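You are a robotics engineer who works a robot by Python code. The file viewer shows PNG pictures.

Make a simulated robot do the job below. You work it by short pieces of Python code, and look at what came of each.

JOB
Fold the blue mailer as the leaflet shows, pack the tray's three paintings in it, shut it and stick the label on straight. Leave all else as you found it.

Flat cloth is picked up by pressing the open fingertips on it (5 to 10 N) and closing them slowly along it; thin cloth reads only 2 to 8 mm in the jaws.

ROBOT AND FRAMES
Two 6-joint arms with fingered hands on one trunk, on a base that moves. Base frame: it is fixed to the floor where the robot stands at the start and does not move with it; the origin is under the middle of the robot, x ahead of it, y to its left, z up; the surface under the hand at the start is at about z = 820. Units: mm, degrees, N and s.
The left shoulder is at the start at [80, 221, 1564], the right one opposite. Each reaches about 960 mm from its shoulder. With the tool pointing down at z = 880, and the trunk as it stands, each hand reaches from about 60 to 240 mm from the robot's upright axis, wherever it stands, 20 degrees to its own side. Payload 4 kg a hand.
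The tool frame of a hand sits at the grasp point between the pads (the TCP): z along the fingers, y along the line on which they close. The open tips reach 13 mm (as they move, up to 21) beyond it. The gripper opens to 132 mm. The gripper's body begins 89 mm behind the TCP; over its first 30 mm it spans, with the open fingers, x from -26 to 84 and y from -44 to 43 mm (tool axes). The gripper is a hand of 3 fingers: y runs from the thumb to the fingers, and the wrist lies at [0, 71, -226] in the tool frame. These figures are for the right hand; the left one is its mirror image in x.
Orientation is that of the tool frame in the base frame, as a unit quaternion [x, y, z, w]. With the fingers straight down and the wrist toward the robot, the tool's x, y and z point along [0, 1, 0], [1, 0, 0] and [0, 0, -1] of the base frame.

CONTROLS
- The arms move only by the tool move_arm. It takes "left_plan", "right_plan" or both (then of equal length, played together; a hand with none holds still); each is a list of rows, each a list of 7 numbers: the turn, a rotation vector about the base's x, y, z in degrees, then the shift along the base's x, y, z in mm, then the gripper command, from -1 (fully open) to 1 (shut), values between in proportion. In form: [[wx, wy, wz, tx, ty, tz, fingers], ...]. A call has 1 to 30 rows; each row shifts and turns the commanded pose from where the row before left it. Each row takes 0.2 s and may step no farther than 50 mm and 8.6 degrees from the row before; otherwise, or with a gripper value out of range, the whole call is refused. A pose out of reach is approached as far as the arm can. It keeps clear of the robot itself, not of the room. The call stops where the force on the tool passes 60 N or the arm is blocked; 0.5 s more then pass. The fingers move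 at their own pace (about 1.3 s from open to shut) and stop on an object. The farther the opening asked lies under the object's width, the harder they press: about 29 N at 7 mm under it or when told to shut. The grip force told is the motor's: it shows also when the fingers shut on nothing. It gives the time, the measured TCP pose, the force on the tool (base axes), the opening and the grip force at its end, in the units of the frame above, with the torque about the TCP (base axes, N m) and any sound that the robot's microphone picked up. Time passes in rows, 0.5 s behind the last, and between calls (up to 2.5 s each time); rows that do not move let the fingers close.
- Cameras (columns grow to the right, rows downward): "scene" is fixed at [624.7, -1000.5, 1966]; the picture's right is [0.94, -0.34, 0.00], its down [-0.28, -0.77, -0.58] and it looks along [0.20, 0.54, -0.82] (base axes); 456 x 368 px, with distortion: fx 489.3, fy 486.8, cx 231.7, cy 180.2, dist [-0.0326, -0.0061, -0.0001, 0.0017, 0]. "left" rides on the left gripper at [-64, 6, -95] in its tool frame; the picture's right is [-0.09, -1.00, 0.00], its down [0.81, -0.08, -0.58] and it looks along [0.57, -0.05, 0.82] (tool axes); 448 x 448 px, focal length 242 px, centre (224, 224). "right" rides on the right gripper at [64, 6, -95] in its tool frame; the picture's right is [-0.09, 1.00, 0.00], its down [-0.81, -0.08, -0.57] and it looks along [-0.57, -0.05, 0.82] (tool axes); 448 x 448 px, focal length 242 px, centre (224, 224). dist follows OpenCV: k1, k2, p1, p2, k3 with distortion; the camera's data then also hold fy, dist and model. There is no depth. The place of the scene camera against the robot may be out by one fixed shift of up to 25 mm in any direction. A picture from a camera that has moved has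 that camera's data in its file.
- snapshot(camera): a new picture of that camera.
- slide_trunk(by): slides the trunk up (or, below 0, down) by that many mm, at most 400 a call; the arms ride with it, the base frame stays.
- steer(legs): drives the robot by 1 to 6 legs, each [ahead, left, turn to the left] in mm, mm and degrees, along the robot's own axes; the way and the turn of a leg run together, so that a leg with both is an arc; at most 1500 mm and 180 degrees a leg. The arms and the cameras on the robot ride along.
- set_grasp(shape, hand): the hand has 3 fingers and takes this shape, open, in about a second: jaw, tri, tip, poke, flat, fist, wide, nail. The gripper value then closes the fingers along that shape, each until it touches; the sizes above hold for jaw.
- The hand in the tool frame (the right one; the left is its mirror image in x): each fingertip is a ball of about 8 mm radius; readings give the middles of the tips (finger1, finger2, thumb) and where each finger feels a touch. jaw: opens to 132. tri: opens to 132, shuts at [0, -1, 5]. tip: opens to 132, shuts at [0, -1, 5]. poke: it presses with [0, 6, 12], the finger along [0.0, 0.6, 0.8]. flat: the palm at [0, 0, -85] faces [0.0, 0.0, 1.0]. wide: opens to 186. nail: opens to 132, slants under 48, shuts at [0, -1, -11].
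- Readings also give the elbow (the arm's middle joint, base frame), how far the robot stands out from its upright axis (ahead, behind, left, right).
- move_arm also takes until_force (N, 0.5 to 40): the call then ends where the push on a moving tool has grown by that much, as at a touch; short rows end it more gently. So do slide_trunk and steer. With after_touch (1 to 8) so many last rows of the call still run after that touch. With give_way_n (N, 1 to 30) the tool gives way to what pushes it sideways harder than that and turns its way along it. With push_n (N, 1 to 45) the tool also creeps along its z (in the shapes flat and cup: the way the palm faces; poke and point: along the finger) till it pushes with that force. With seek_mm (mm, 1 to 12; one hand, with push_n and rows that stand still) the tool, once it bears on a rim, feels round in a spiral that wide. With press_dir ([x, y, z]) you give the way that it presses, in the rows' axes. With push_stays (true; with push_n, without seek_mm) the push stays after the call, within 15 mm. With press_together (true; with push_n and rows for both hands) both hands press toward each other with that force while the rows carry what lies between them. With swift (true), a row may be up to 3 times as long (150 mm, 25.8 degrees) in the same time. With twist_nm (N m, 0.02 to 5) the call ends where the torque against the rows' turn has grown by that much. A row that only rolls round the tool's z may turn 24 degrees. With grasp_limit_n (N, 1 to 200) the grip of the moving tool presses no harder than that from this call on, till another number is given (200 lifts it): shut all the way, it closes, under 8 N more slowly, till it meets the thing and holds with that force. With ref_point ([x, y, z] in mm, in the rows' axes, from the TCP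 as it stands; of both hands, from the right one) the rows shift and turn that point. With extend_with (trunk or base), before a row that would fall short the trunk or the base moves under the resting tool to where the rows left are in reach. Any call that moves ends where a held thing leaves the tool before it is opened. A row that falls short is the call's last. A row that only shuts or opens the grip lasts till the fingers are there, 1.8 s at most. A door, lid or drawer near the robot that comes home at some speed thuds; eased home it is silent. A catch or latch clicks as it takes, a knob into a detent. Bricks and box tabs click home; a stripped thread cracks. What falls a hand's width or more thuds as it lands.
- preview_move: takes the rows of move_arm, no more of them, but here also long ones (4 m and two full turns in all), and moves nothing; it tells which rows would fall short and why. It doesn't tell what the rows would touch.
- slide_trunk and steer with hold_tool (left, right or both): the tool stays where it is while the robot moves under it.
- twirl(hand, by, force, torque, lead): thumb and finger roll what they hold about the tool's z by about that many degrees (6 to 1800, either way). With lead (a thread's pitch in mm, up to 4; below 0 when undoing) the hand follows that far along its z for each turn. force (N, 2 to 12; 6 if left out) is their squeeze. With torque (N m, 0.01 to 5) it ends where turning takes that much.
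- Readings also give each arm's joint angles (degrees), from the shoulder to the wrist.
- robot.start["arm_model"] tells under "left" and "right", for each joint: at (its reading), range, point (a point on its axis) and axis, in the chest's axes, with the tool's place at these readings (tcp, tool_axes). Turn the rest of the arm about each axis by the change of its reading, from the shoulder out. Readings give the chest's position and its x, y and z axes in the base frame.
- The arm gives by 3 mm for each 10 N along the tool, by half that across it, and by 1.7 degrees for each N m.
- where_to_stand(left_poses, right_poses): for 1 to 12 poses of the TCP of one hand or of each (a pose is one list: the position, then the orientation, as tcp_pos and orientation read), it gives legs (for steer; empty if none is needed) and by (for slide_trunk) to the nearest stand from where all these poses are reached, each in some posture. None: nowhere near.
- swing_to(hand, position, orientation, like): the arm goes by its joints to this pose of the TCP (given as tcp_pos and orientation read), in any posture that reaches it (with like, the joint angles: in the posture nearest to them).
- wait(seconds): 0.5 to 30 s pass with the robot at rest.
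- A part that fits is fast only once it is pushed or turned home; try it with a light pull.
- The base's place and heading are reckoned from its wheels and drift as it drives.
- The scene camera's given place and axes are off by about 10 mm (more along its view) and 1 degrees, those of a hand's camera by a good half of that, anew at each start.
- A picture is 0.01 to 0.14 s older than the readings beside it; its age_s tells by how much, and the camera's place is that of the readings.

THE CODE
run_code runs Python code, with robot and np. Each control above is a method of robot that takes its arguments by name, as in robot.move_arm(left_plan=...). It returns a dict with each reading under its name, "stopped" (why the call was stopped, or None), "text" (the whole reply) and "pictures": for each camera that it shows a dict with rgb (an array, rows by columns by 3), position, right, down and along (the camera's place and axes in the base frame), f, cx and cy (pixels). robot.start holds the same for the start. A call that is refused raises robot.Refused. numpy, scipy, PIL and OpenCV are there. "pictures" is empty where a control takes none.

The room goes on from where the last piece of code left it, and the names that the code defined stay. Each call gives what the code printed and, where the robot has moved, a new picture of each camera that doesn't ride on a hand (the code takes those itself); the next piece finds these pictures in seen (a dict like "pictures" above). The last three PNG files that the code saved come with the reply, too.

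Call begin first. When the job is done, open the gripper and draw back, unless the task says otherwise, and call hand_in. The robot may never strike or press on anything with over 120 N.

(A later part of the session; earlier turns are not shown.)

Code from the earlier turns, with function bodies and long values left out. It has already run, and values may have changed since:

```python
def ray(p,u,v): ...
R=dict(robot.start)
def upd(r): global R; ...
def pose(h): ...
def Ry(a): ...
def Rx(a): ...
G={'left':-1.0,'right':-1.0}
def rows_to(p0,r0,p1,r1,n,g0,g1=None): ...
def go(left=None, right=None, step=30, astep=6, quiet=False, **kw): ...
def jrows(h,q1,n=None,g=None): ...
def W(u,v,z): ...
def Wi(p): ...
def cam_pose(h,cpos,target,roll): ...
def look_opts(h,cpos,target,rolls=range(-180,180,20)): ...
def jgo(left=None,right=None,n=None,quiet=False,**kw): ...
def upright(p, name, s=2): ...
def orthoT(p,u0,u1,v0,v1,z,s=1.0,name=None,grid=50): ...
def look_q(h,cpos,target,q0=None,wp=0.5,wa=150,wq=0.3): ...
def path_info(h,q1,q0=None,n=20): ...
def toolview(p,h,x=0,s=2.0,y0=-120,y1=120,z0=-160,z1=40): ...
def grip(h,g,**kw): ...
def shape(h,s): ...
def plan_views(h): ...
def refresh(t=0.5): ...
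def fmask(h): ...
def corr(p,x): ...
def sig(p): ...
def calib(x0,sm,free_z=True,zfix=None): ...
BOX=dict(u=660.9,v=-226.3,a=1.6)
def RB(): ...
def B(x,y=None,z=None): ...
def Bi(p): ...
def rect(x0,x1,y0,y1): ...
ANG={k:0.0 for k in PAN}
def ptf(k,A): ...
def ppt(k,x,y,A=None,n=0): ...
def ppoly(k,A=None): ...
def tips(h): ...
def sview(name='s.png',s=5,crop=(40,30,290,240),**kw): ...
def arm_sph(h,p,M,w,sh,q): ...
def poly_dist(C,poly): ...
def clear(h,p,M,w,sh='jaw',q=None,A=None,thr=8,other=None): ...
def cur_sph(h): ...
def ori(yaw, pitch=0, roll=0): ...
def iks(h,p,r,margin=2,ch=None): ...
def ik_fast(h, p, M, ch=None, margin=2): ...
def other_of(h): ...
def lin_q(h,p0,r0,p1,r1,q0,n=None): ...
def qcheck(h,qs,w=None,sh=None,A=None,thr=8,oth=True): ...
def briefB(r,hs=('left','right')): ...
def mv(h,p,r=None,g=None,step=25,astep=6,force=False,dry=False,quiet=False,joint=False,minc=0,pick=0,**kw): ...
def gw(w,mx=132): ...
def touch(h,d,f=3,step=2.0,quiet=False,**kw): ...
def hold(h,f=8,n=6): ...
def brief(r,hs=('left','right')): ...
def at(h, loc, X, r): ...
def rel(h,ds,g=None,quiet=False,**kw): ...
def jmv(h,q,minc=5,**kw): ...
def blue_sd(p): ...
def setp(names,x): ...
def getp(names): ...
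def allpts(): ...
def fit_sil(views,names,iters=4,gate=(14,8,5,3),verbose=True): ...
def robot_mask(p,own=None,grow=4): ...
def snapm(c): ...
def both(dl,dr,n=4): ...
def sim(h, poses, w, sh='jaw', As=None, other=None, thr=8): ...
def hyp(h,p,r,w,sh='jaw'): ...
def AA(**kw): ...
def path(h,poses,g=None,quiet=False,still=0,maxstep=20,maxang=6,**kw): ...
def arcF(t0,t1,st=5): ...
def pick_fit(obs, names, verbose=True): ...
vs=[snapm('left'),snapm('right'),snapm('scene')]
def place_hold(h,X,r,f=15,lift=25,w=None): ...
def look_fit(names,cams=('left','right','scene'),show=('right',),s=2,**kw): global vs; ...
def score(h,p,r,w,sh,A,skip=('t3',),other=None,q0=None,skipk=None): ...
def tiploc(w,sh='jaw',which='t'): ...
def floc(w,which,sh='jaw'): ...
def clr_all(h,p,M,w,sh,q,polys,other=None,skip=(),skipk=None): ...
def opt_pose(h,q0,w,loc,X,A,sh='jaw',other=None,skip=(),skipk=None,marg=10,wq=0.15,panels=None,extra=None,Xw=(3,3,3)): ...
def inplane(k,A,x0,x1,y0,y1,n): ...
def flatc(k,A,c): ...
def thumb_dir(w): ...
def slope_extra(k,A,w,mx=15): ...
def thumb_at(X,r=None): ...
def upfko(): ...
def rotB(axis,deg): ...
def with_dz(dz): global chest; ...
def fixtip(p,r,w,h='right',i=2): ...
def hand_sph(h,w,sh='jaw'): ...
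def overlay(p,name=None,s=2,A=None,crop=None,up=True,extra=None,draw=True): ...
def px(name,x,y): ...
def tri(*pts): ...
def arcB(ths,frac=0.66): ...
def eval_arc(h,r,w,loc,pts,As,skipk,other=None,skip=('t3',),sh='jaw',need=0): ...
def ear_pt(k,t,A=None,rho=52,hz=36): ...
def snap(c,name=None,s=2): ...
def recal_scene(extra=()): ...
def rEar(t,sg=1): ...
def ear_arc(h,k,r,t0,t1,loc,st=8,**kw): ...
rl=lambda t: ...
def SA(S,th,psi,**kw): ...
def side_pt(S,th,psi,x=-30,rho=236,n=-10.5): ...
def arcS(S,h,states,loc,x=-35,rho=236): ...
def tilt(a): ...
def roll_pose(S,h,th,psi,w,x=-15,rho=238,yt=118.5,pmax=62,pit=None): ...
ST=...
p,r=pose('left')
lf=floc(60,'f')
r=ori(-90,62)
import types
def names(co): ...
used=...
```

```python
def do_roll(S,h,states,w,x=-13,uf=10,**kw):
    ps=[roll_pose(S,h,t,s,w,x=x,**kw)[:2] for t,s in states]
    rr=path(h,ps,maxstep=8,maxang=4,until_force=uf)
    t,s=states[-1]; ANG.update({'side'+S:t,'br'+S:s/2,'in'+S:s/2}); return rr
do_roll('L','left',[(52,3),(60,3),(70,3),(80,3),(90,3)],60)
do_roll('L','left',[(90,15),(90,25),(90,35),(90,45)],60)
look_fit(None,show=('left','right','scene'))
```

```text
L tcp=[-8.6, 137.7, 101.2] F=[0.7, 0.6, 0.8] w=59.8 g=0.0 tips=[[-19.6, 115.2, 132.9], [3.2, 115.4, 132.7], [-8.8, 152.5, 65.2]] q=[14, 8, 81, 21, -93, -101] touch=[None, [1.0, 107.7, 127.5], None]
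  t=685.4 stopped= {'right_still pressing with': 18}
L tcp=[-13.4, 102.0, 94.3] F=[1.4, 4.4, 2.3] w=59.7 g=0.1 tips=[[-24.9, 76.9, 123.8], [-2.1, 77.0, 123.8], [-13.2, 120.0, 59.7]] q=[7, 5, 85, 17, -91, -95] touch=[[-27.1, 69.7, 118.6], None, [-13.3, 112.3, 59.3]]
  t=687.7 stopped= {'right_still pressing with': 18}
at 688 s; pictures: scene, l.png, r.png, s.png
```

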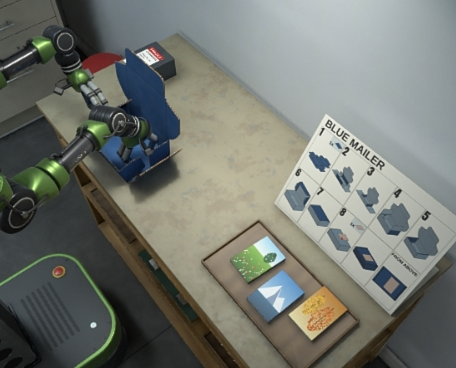

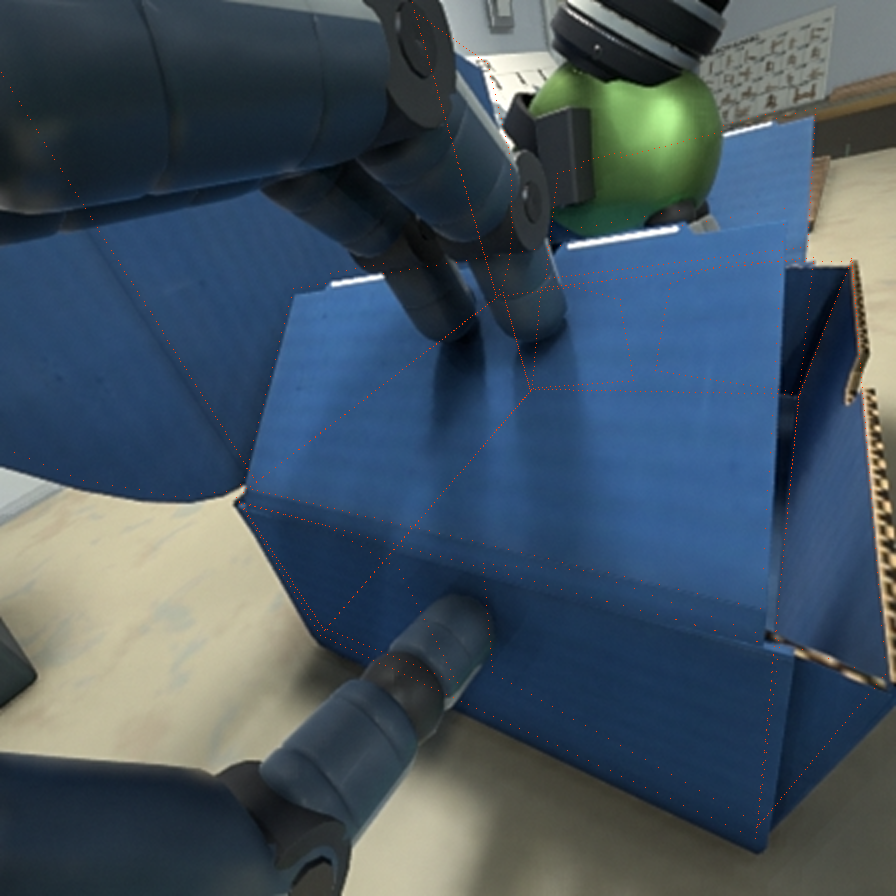

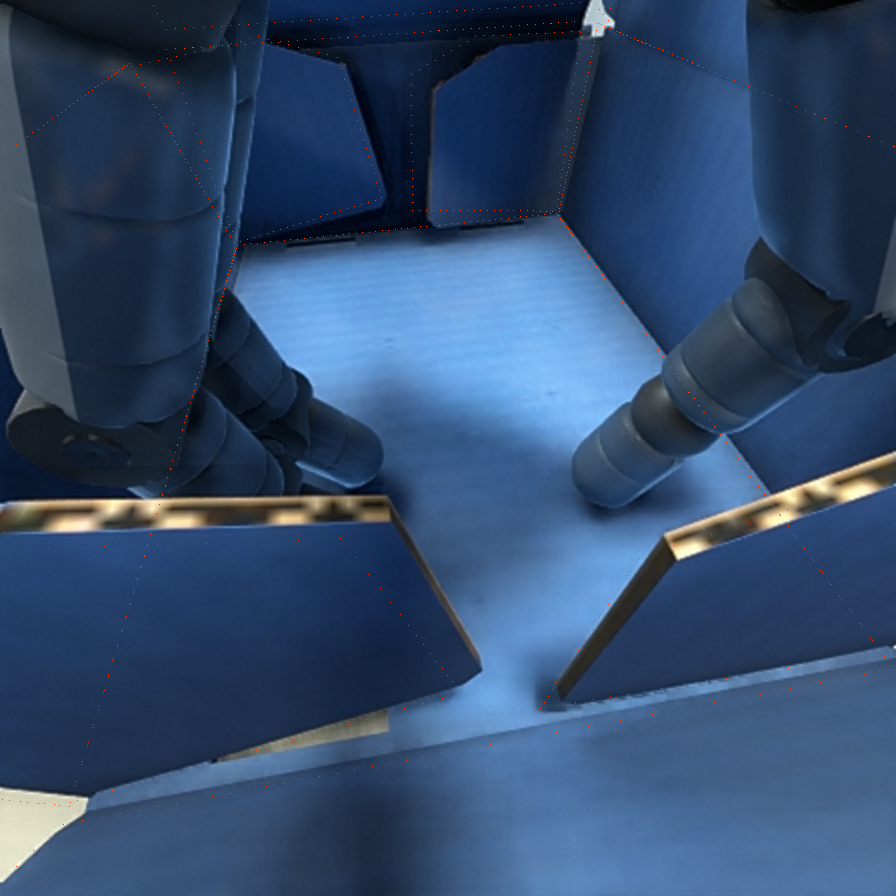

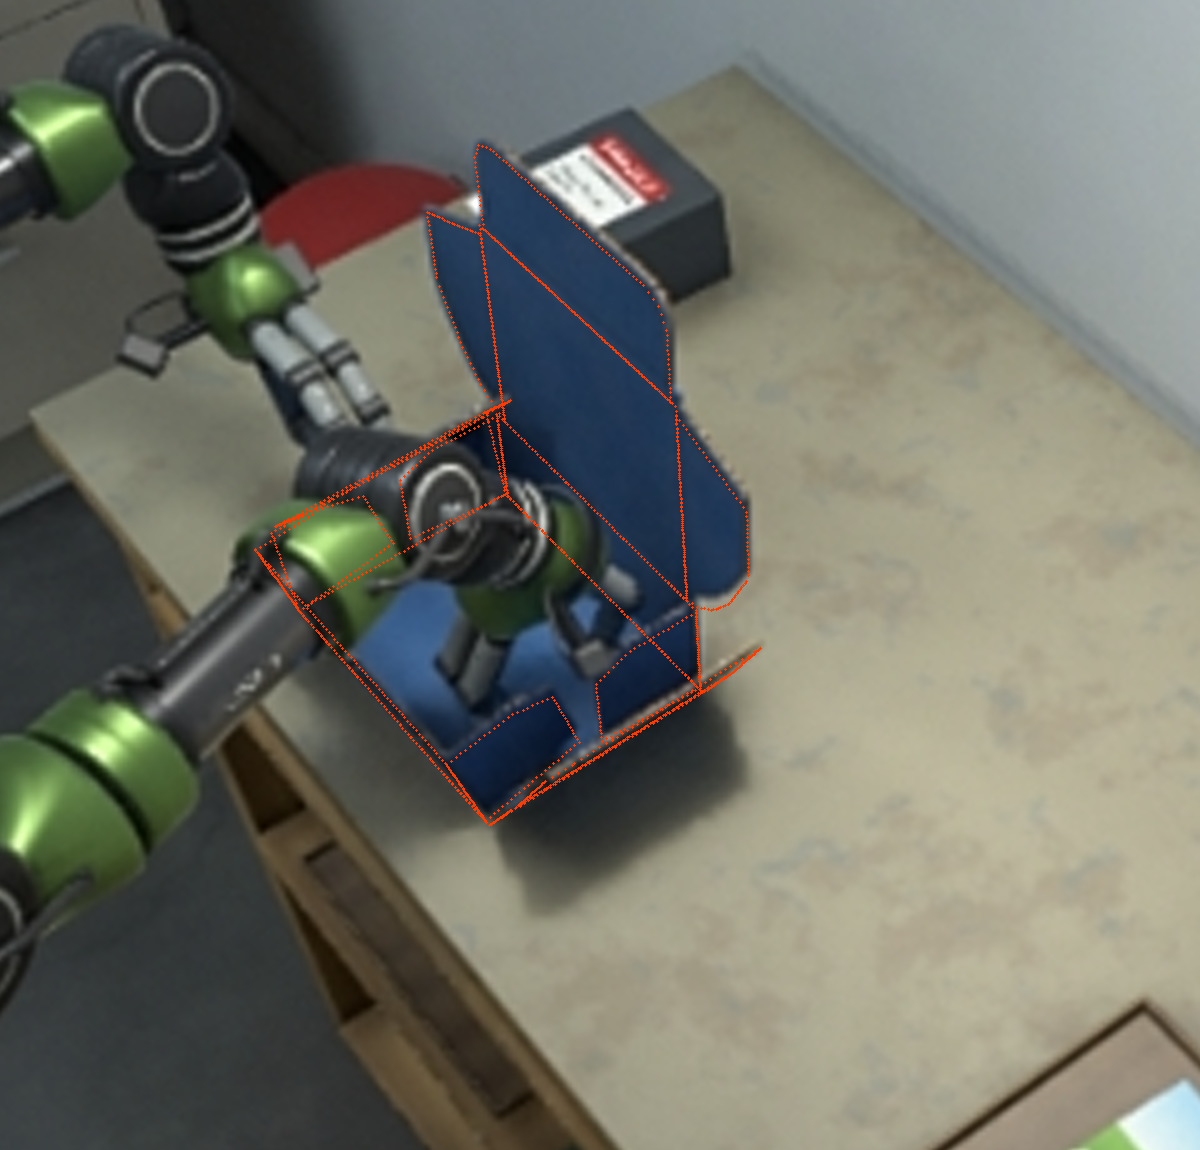

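```python
do_roll('L','left',[(90,55),(90,65),(90,75),(90,85)],60,yt=120)
do_roll('L','left',[(90,95),(90,105)],60,yt=120)
look_fit(None,show=('left','right'))
```

```text
L tcp=[-12.9, 86.1, 77.0] F=[-0.6, 3.5, 3.3] w=60.5 g=0.1 tips=[[-24.0, 50.4, 92.4], [-1.2, 50.7, 92.3], [-13.1, 117.6, 54.0]] q=[-8, 6, 89, -10, -97, -81] touch=[[-23.9, 44.4, 84.7], [-0.1, 45.9, 84.8], [-12.4, 110.8, 53.9]]
  t=690.2 stopped= {'right_still pressing with': 18}
L tcp=[-12.4, 86.2, 61.0] F=[-0.1, 2.7, 4.9] w=59.9 g=0.0 tips=[[-23.4, 49.6, 74.0], [-0.6, 49.8, 74.0], [-12.5, 119.1, 40.1]] q=[-10, 7, 86, -13, -96, -79] touch=[[-23.2, 48.5, 66.1], [-1.0, 51.0, 67.7], [-12.9, 110.9, 39.6]]
  t=691.5 stopped= {'right_still pressing with': 18}
at 691 s; pictures: scene, l.png, r.png
```

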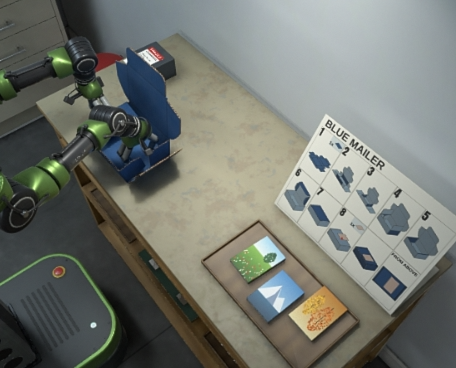

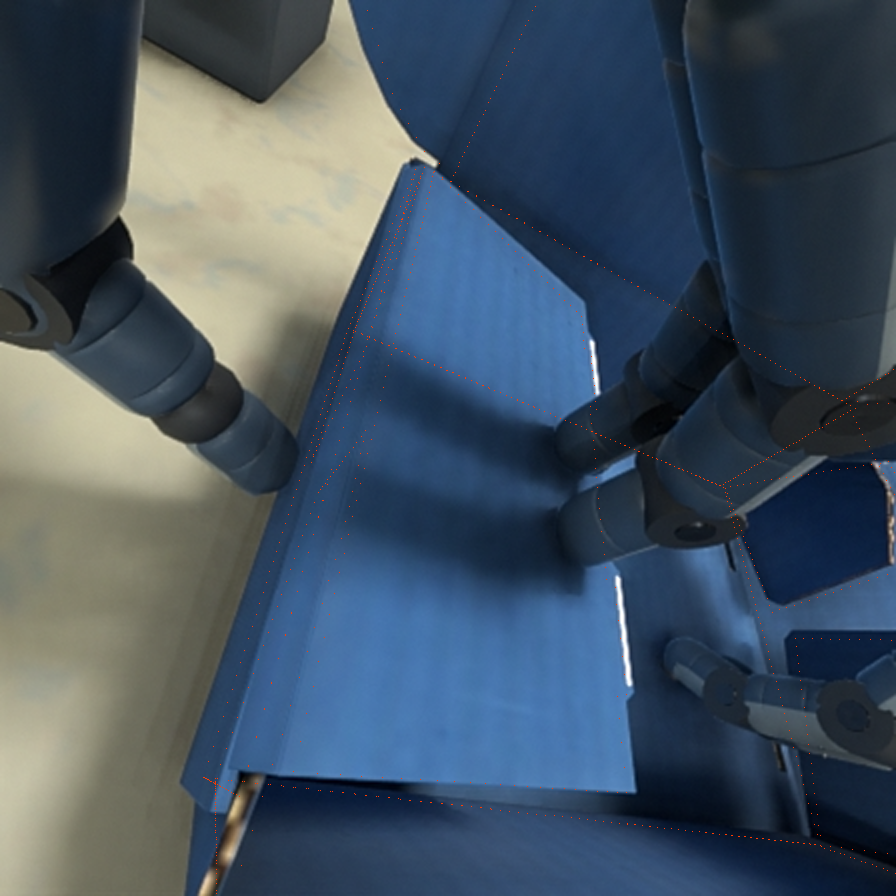

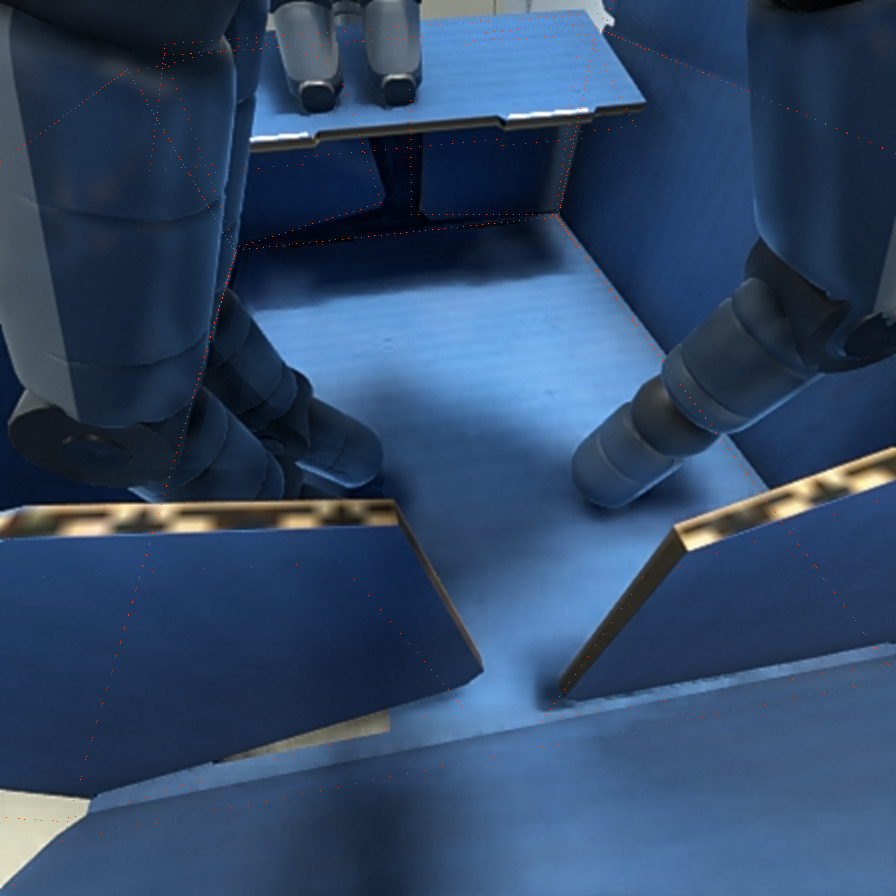

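```python
def roll_w(S,h,states,x=-13,yt=119.5,uf=14,still=2,**kw):
    p0,r0_=pose(h); rows=[]
    for ps,w,pt in states:
        p1,r1=roll_pose(S,h,90,ps,w,x=x,yt=yt,pit=pt)[:2]
        rows+=rows_to(p0,r0_,p1,r1,2,gw(w)); p0,r0_=p1,r1; G[h]=gw(w)
    rows+=[[0,0,0,0,0,0,G[h]]]*still
    rr=upd(robot.move_arm(**{h+'_plan':rows},until_force=uf,**kw)); brief(rr,[h])
    ANG.update({'br'+S:ps/2,'in'+S:ps/2}); return rr
roll_w('L','left',[(113,56,None),(121,52,None),(129,48,20),(136,44,18)])
roll_w('L','left',[(143,40,16),(150,35,14)])
look_fit(None,show=('left','right'))
```

```text
L tcp=[-12.9, 90.0, 46.3] F=[-0.0, 2.1, 15.7] w=49.8 g=5.4 tips=[[-24.9, 56.8, 51.9], [-0.6, 57.2, 52.4], [-12.9, 119.6, 32.8]] q=[-14, 8, 82, -21, -96, -75] touch=[[-24.6, 61.4, 47.8], [-1.9, 59.8, 47.5], [-12.7, 111.9, 32.7]]
  t=693.6 stopped= {'right_still pressing with': 18}
L tcp=[-11.5, 89.9, 42.5] F=[-1.5, -3.7, 27.9] w=51.5 g=5.2 tips=[[-22.9, 53.9, 47.2], [-0.1, 53.2, 48.0], [-11.3, 120.0, 30.2]] q=[-15, 9, 81, -23, -96, -74] touch=[[-23.7, 56.7, 43.2], [-0.4, 57.9, 42.8], [-11.0, 112.3, 30.1]]
  t=695.4 stopped=stopped in row 6 (left hand): the force on the tool changed by as much as was asked; the c {'right_still pressing with': 18}
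at 695 s; pictures: scene, l.png, r.png
```

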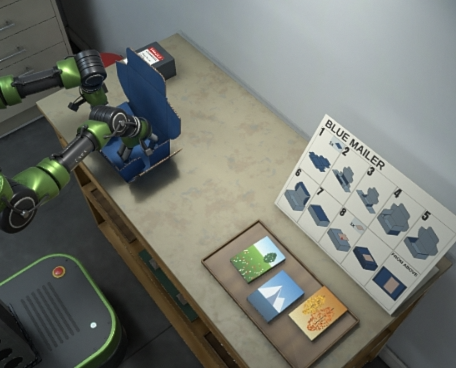

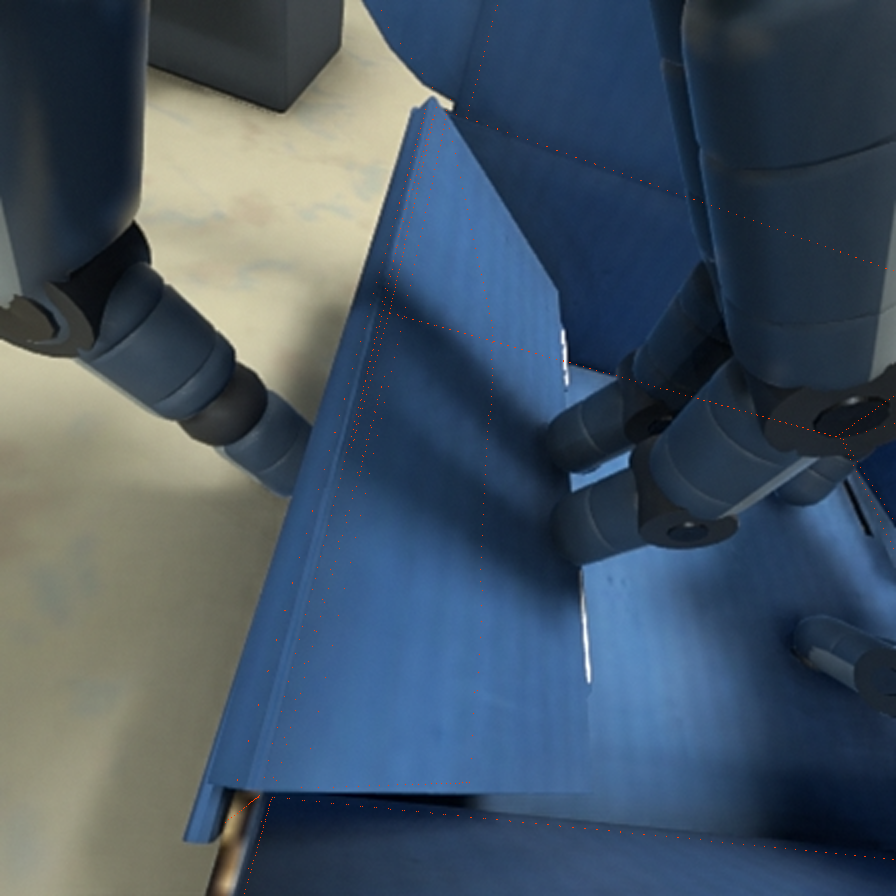

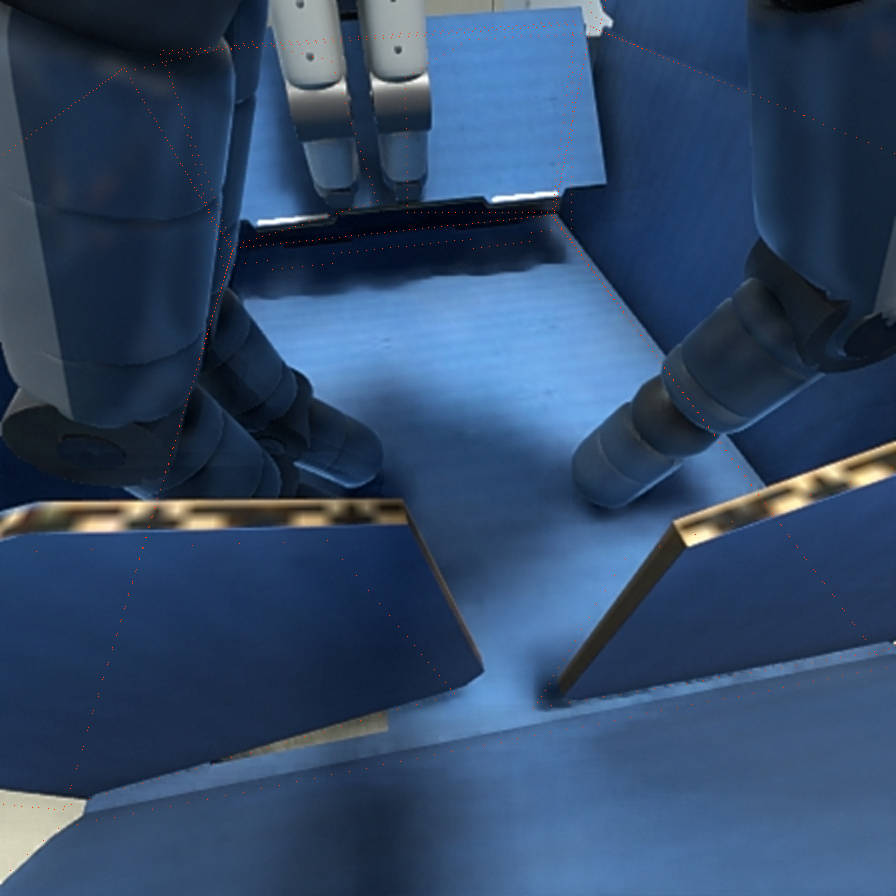

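```python
vl0,vr0=vs[0],vs[1]
rel('left',[[0,0,3],[0,0,3],[0,0,0],[0,0,0]],g=gw(50))
ANG.update(brL=65,inL=65)
look_fit(None,show=())
overlay(vs[0],'l.png',6,crop=(0,60,200,200),draw=False) if False else None
from PIL import Image
def zoom(name,box,s,out):
    im=Image.open(name); im.crop(box).resize(((box[2]-box[0])*s,(box[3]-box[1])*s),Image.BICUBIC).save(out)
overlay(vs[0],'l.png',2,draw=False); zoom('l.png',(150,650,400,896),4,'z1.png'); zoom('l.png',(330,40,560,270),4,'z2.png')
overlay(vs[1],'r.png',2,draw=False); zoom('r.png',(220,0,660,300),3,'z3.png')
```

```text
L tcp=[-10.4, 91.4, 43.3] F=[-2.2, -1.2, 1.0] w=51.0 g=4.7 tips=[[-22.5, 56.0, 47.7], [1.9, 55.6, 47.5], [-10.2, 120.8, 31.2]] q=[-16, 9, 82, -24, -97, -74] touch=[[-23.1, 60.4, 42.9], [0.1, 60.3, 42.8], [-10.7, 113.7, 31.9]]
  t=696.4 stopped= {'right_still pressing with': 18}
at 696 s; pictures: scene, z2.png, r.png, z3.png
```

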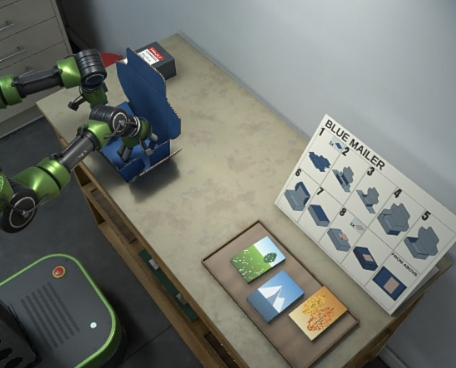

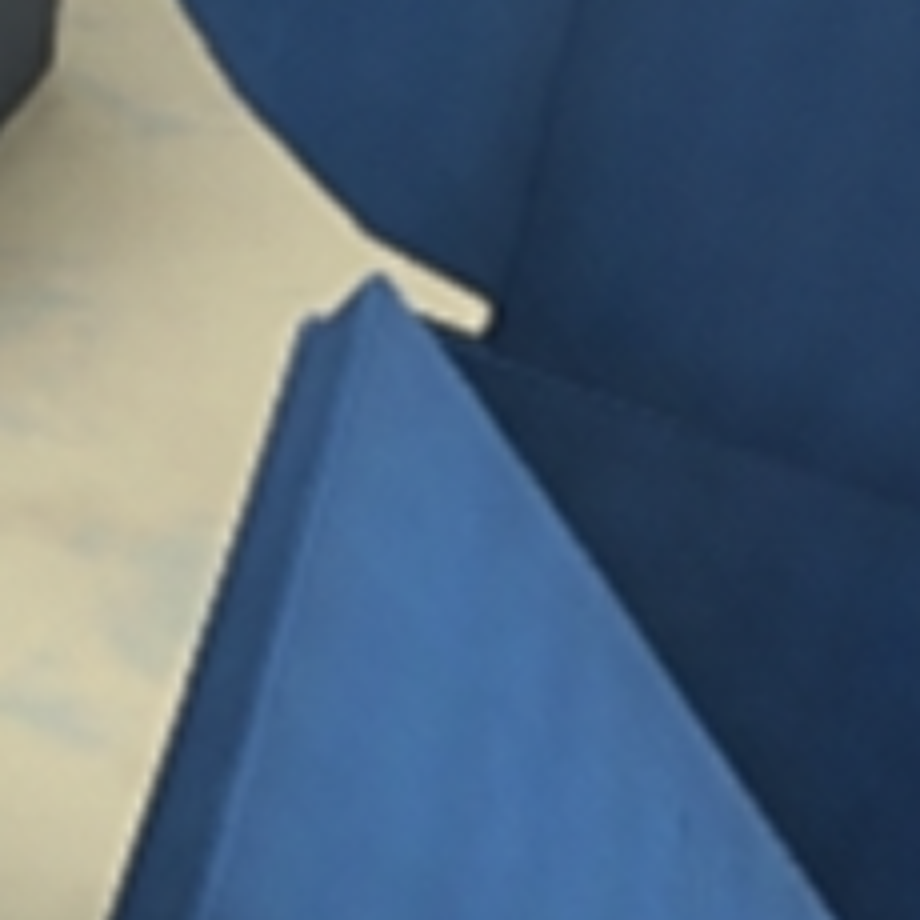

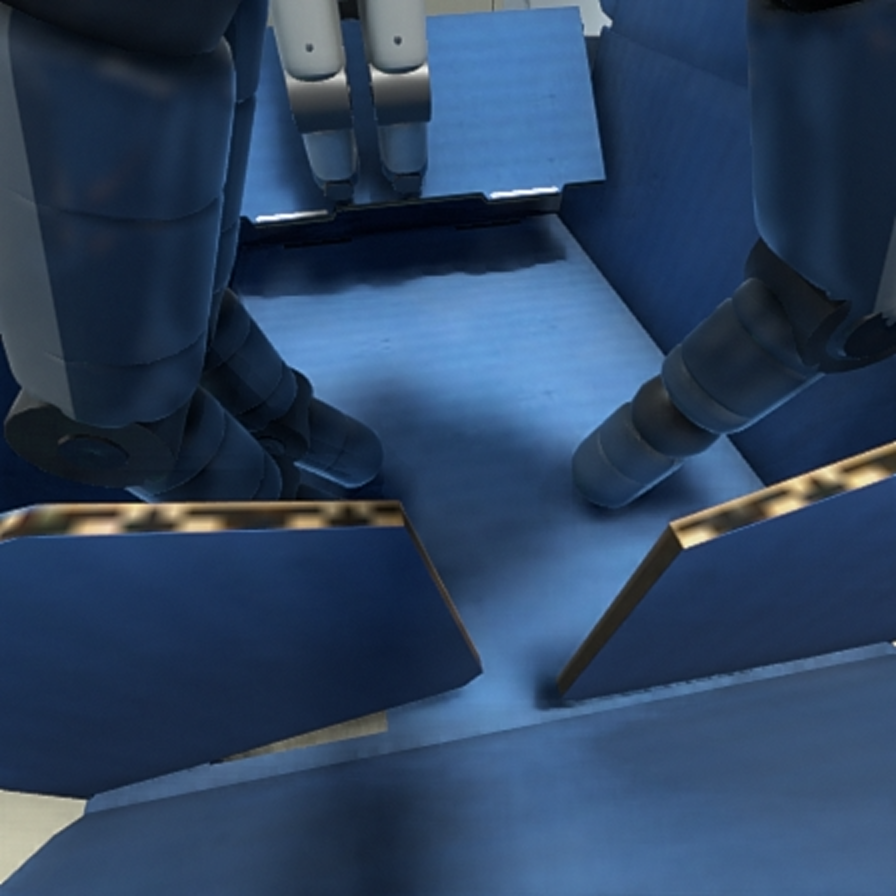

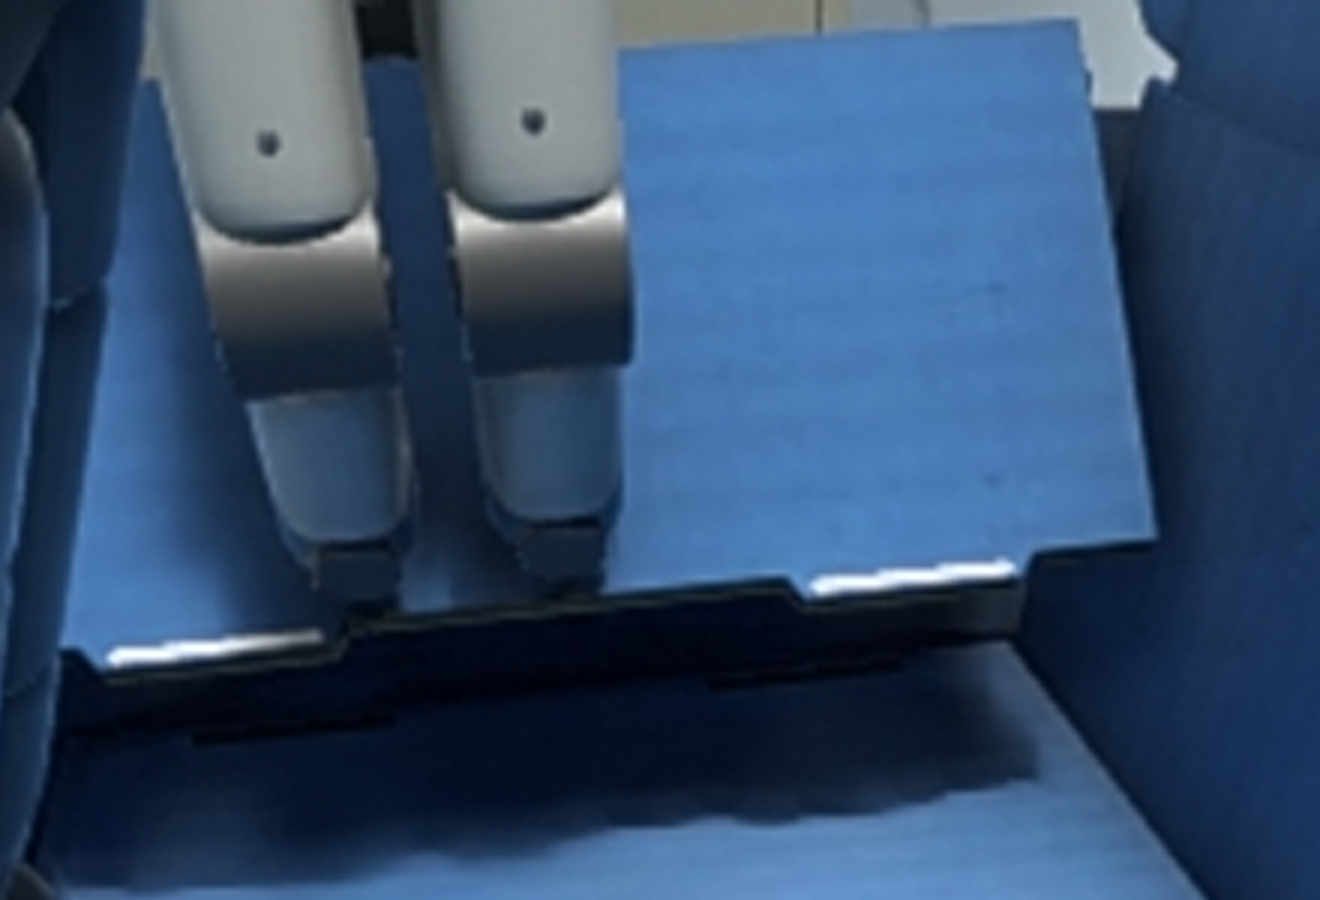

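View /tmp/z1.png

```text
The path /tmp/z1.png does not exist. Please provide a valid path.
```

```python
import os
print(os.getcwd())
overlay(vs[0],'l.png',2,draw=False); zoom('l.png',(150,650,400,896),4,'z1.png')
a=px('l.png',425,108); b=px('r.png',578.3,6.7)
try:
    X=tri([a,b]); print(X)
except Exception as e: print(e)
```

```text
/workdir/runs/start0
tuple indices must be integers or slices, not str
at 696 s; pictures: l.png, z1.png
```

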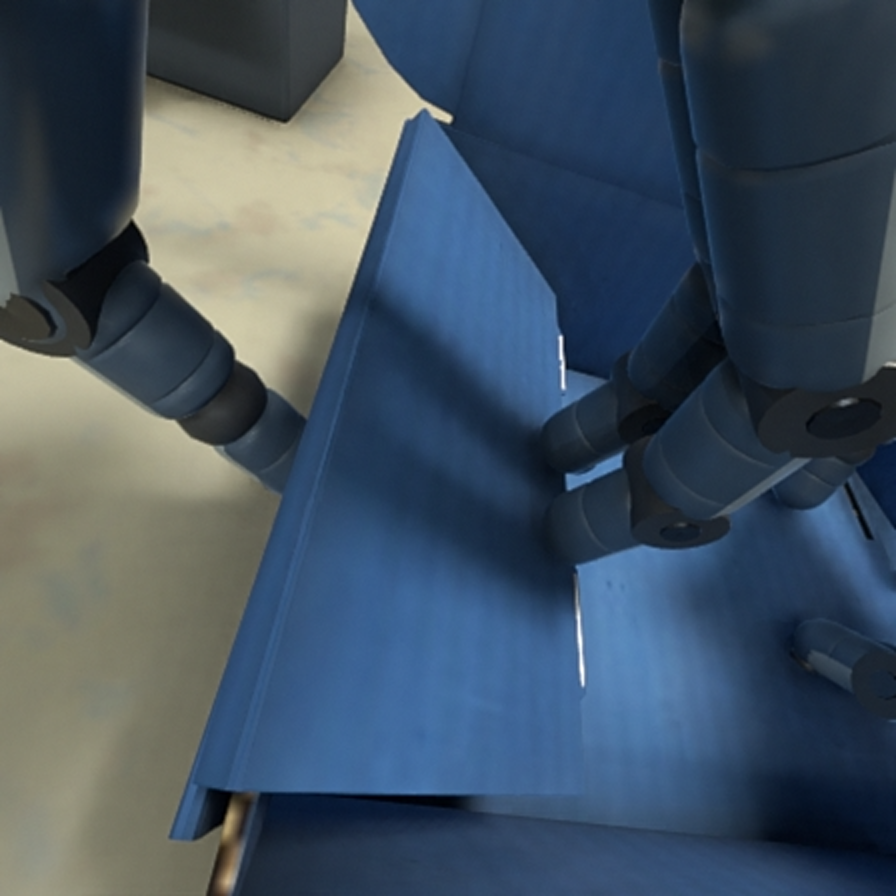

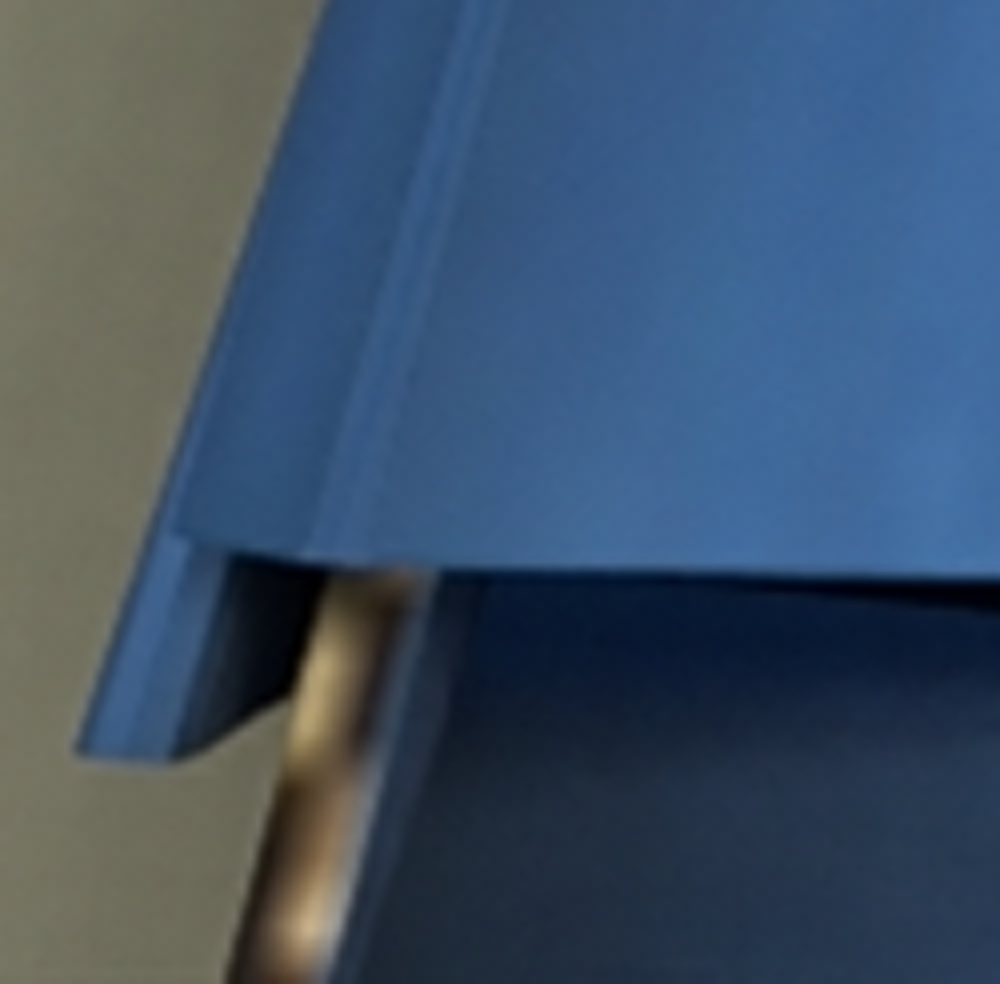

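```python
def onB(view_uv,axis,val):
    p,uv=view_uv; o=Bi(p['position']); d=RB().inv().apply(ray(p,*uv)); return o+d*(val-o[axis])/d[axis]
print('cam',Bi(vs[0]['position']).round(1),Bi(vs[1]['position']).round(1))
print('apex far',Bi(tri(px('l.png',425,109),px('r.png',578.3,6.7))).round(1))
print('tip far',Bi(tri(px('l.png',556,297),px('r.png',605,180))).round(1))
print('tab far a',Bi(tri(px('l.png',562,335),px('r.png',558,190))).round(1))
print('tab far b',Bi(tri(px('l.png',564,390),px('r.png',490,195))).round(1))
print('tab near a',Bi(tri(px('l.png',577,570),px('r.png',327,212))).round(1))
print('tab near b',Bi(tri(px('l.png',582,686),px('r.png',256,219))).round(1))
z=lambda x,y:px('l.png',150+x/4,650+y/4)
for n_,(x_,y_) in dict(wall_out=(78,755),wall_in=(175,760),br0=(175,535),br1=(310,550),br2=(370,560),ear_out=(325,575),ear_in=(425,575),ear_out2=(235,985),ear_in2=(335,985)).items():
    print(n_,[onB(z(x_,y_),2,zz).round(1).tolist() for zz in (70,74,78)])
print(ppoly('feL').round(1)); print(ppoly('beL').round(1)); print(ppoly('inL').round(1)[[0,1,-2,-1]])
```

```text
cam [-72.7 103.6 134.3] [  -8.8 -126.7  104.2]
apex far [ 77.9 109.   78. ]
tip far [74.3 51.2 36.7]
tab far a [56.2 49.3 35.7]
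tab far b [31.3 49.9 35.9]
tab near a [-26.2  50.1  36.1]
tab near b [-50.8  50.9  36.1]
wall_out [[-78.6, 113.5, 70.0], [-78.2, 112.9, 74.0], [-77.8, 112.3, 78.0]]
wall_in [[-78.5, 111.3, 70.0], [-78.1, 110.8, 74.0], [-77.8, 110.3, 78.0]]
br0 [[-74.2, 112.9, 70.0], [-74.1, 112.4, 74.0], [-74.0, 111.8, 78.0]]
br1 [[-74.2, 109.6, 70.0], [-74.1, 109.3, 74.0], [-74.0, 108.9, 78.0]]
br2 [[-74.3, 108.1, 70.0], [-74.2, 107.8, 74.0], [-74.1, 107.6, 78.0]]
ear_out [[-74.7, 109.1, 70.0], [-74.5, 108.8, 74.0], [-74.4, 108.4, 78.0]]
ear_in [[-74.4, 106.7, 70.0], [-74.3, 106.5, 74.0], [-74.2, 106.3, 78.0]]
ear_out2 [[-82.4, 108.5, 70.0], [-81.8, 108.2, 74.0], [-81.2, 107.9, 78.0]]
ear_in2 [[-82.3, 106.3, 70.0], [-81.7, 106.1, 74.0], [-81.1, 106.0, 78.0]]
[[-77.4 106.    4. ]
 [ -7.4 103.5  18.6]
 [-17.2 103.5  68.6]
 [-43.5 104.4  75.7]
 [-90.2 106.   69.7]]
[[ 77.2 106.    4. ]
 [  6.  107.2  10.6]
 [ 10.  107.2  61.4]
 [ 35.3 106.8  71.5]
 [ 82.4 106.   70.8]]
[[-74.  103.1  76. ]
 [-71.   48.7  30.4]
 [ 71.   48.7  30.4]
 [ 74.  103.1  76. ]]
at 696 s; pictures: none, as the robot has not moved
```

```python
BOX0=dict(BOX)
pl,rl=roll_pose('L','left',90,105,60,x=-12,yt=121)[:2]
AL=SA('L',90,105)
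oth=hyp('left',pl,rl,60)
for w_,pt,rl_,yy in ((70,30,-10,-58),(75,27,-10,-58),(60,33,-10,-58)):
    rh=ori(180,pt,rl_); lt=tiploc(w_); lf=floc(w_,'f')
    for xt,zt in ((-22,60),(-22,10.5)):
        p_=at('right',lt,(xt,yy,zt),rh)
        print(w_,pt,'F',[Bi(p_+rh.apply(floc(w_,k))).round().tolist() for k in ('f+','f-')],end=' ')
        sim('right',[(p_,rh)],w_,As=[AL],other=oth,thr=10)
```

```text
70 30 F [[-98.0, -77.0, 100.0], [-98.0, -54.0, 104.0]] 0 [-58. -62.  85.] [ -18   12   83    7  -83 -164] {}
70 30 F [[-98.0, -77.0, 50.0], [-98.0, -54.0, 55.0]] 0 [-58. -62.  36.] [ -18   13   73    7  -74 -165] {'base': (-0.8, 't3'), 'front': (0.7, 'f3'), 'table': (2.2, 't3')}
75 27 F [[-104.0, -77.0, 98.0], [-104.0, -53.0, 102.0]] 0 [-62. -62.  84.] [ -18    9   86    6  -81 -163] {}
75 27 F [[-104.0, -77.0, 49.0], [-104.0, -53.0, 53.0]] 0 [-62. -62.  35.] [ -18   10   77    6  -72 -164] {'base': (-0.8, 't3'), 'front': (5.8, 'f2'), 'table': (2.2, 't3')}
60 33 F [[-87.0, -77.0, 98.0], [-87.0, -53.0, 103.0]] 0 [-53. -62.  84.] [ -17   15   78    8  -84 -165] {}
60 33 F [[-87.0, -77.0, 49.0], [-87.0, -53.0, 53.0]] 0 [-53. -62.  35.] [ -17   16   68    8  -75 -166] {'base': (-0.8, 't3'), 'front': (-9.1, 'f3'), 'table': (2.2, 't3')}
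at 696 s; pictures: none, as the robot has not moved
```

```python
def clean():
    for k in [k for k in R if k.endswith('_touch') or 'out of reach' in k or 'still pressing' in k]: R.pop(k)
path('left',[roll_pose('L','left',90,115,58,x=-12,yt=121.5)[:2]],g=gw(58),maxstep=5)
path('left',[roll_pose('L','left',90,103,61,x=-12,yt=121.5)[:2]],g=gw(61),maxstep=5,still=2)
ANG.update(brL=52,inL=52)
p,r=pose('right'); path('right',[(p+[0,0,30],r)],quiet=True)
rh=ori(177,27,-10); lt=tiploc(75)
mv('right',B(0,-58,85),ori(176,0,-10),minc=0)
mv('right',at('right',tiploc(44),(-22,-58,75),rh),rh,minc=0)
grip('right',gw(75))
mv('right',at('right',lt,(-21,-58,22),rh),rh,minc=0,step=12)
look_fit(None,show=('left','right','scene'))
```

```text
L tcp=[-11.2, 88.1, 55.6] F=[1.2, 1.1, -0.2] w=58.6 g=0.0 tips=[[-23.3, 50.4, 66.3], [0.8, 50.9, 66.1], [-11.6, 120.3, 37.5]] q=[-12, 8, 85, -17, -96, -77] touch=[None, None, [-12.0, 113.2, 37.7]]
  t=697.6 stopped= {'right_still pressing with': 18}
L tcp=[-12.2, 89.7, 61.9] F=[0.2, 1.9, -0.3] w=59.9 g=0.1 tips=[[-24.5, 51.2, 74.0], [0.2, 51.1, 74.2], [-12.4, 122.0, 43.6]] q=[-11, 7, 87, -15, -97, -78] touch=[None, None, [-12.9, 114.4, 42.4]]
  t=698.8 stopped= {'right_still pressing with': 18}
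R tcp=[-0.5, -56.8, 85.3] F=[0.0, 0.0, 0.4] w=44.4 g=0.1 tips=[[-31.4, -65.2, 78.0], [-29.7, -42.2, 82.3], [30.5, -57.8, 81.3]] q=[-22, 2, 94, -9, -56, -150]
  t=700.8 stopped= 
R tcp=[-47.4, -62.0, 94.2] F=[0.4, 0.5, -0.7] w=44.4 g=0.2 tips=[[-77.5, -73.3, 101.1], [-75.9, -50.2, 105.3], [-21.6, -60.1, 76.7]] q=[-18, 11, 86, 5, -82, -160]
  t=702.2 stopped= 
  lin clear: {'front': (0.8, 'f3')} [ -18.    9.   81.    5.  -74. -160.]
R tcp=[-62.2, -59.9, 46.5] F=[1.2, 0.3, 0.2] w=74.2 g=0.2 tips=[[-105.3, -72.2, 59.8], [-104.1, -48.5, 64.5], [-23.0, -57.1, 22.8]] q=[-19, 9, 81, 5, -74, -160]
  t=704.6 stopped=
at 705 s; pictures: scene, l.png, r.png, s.png
```

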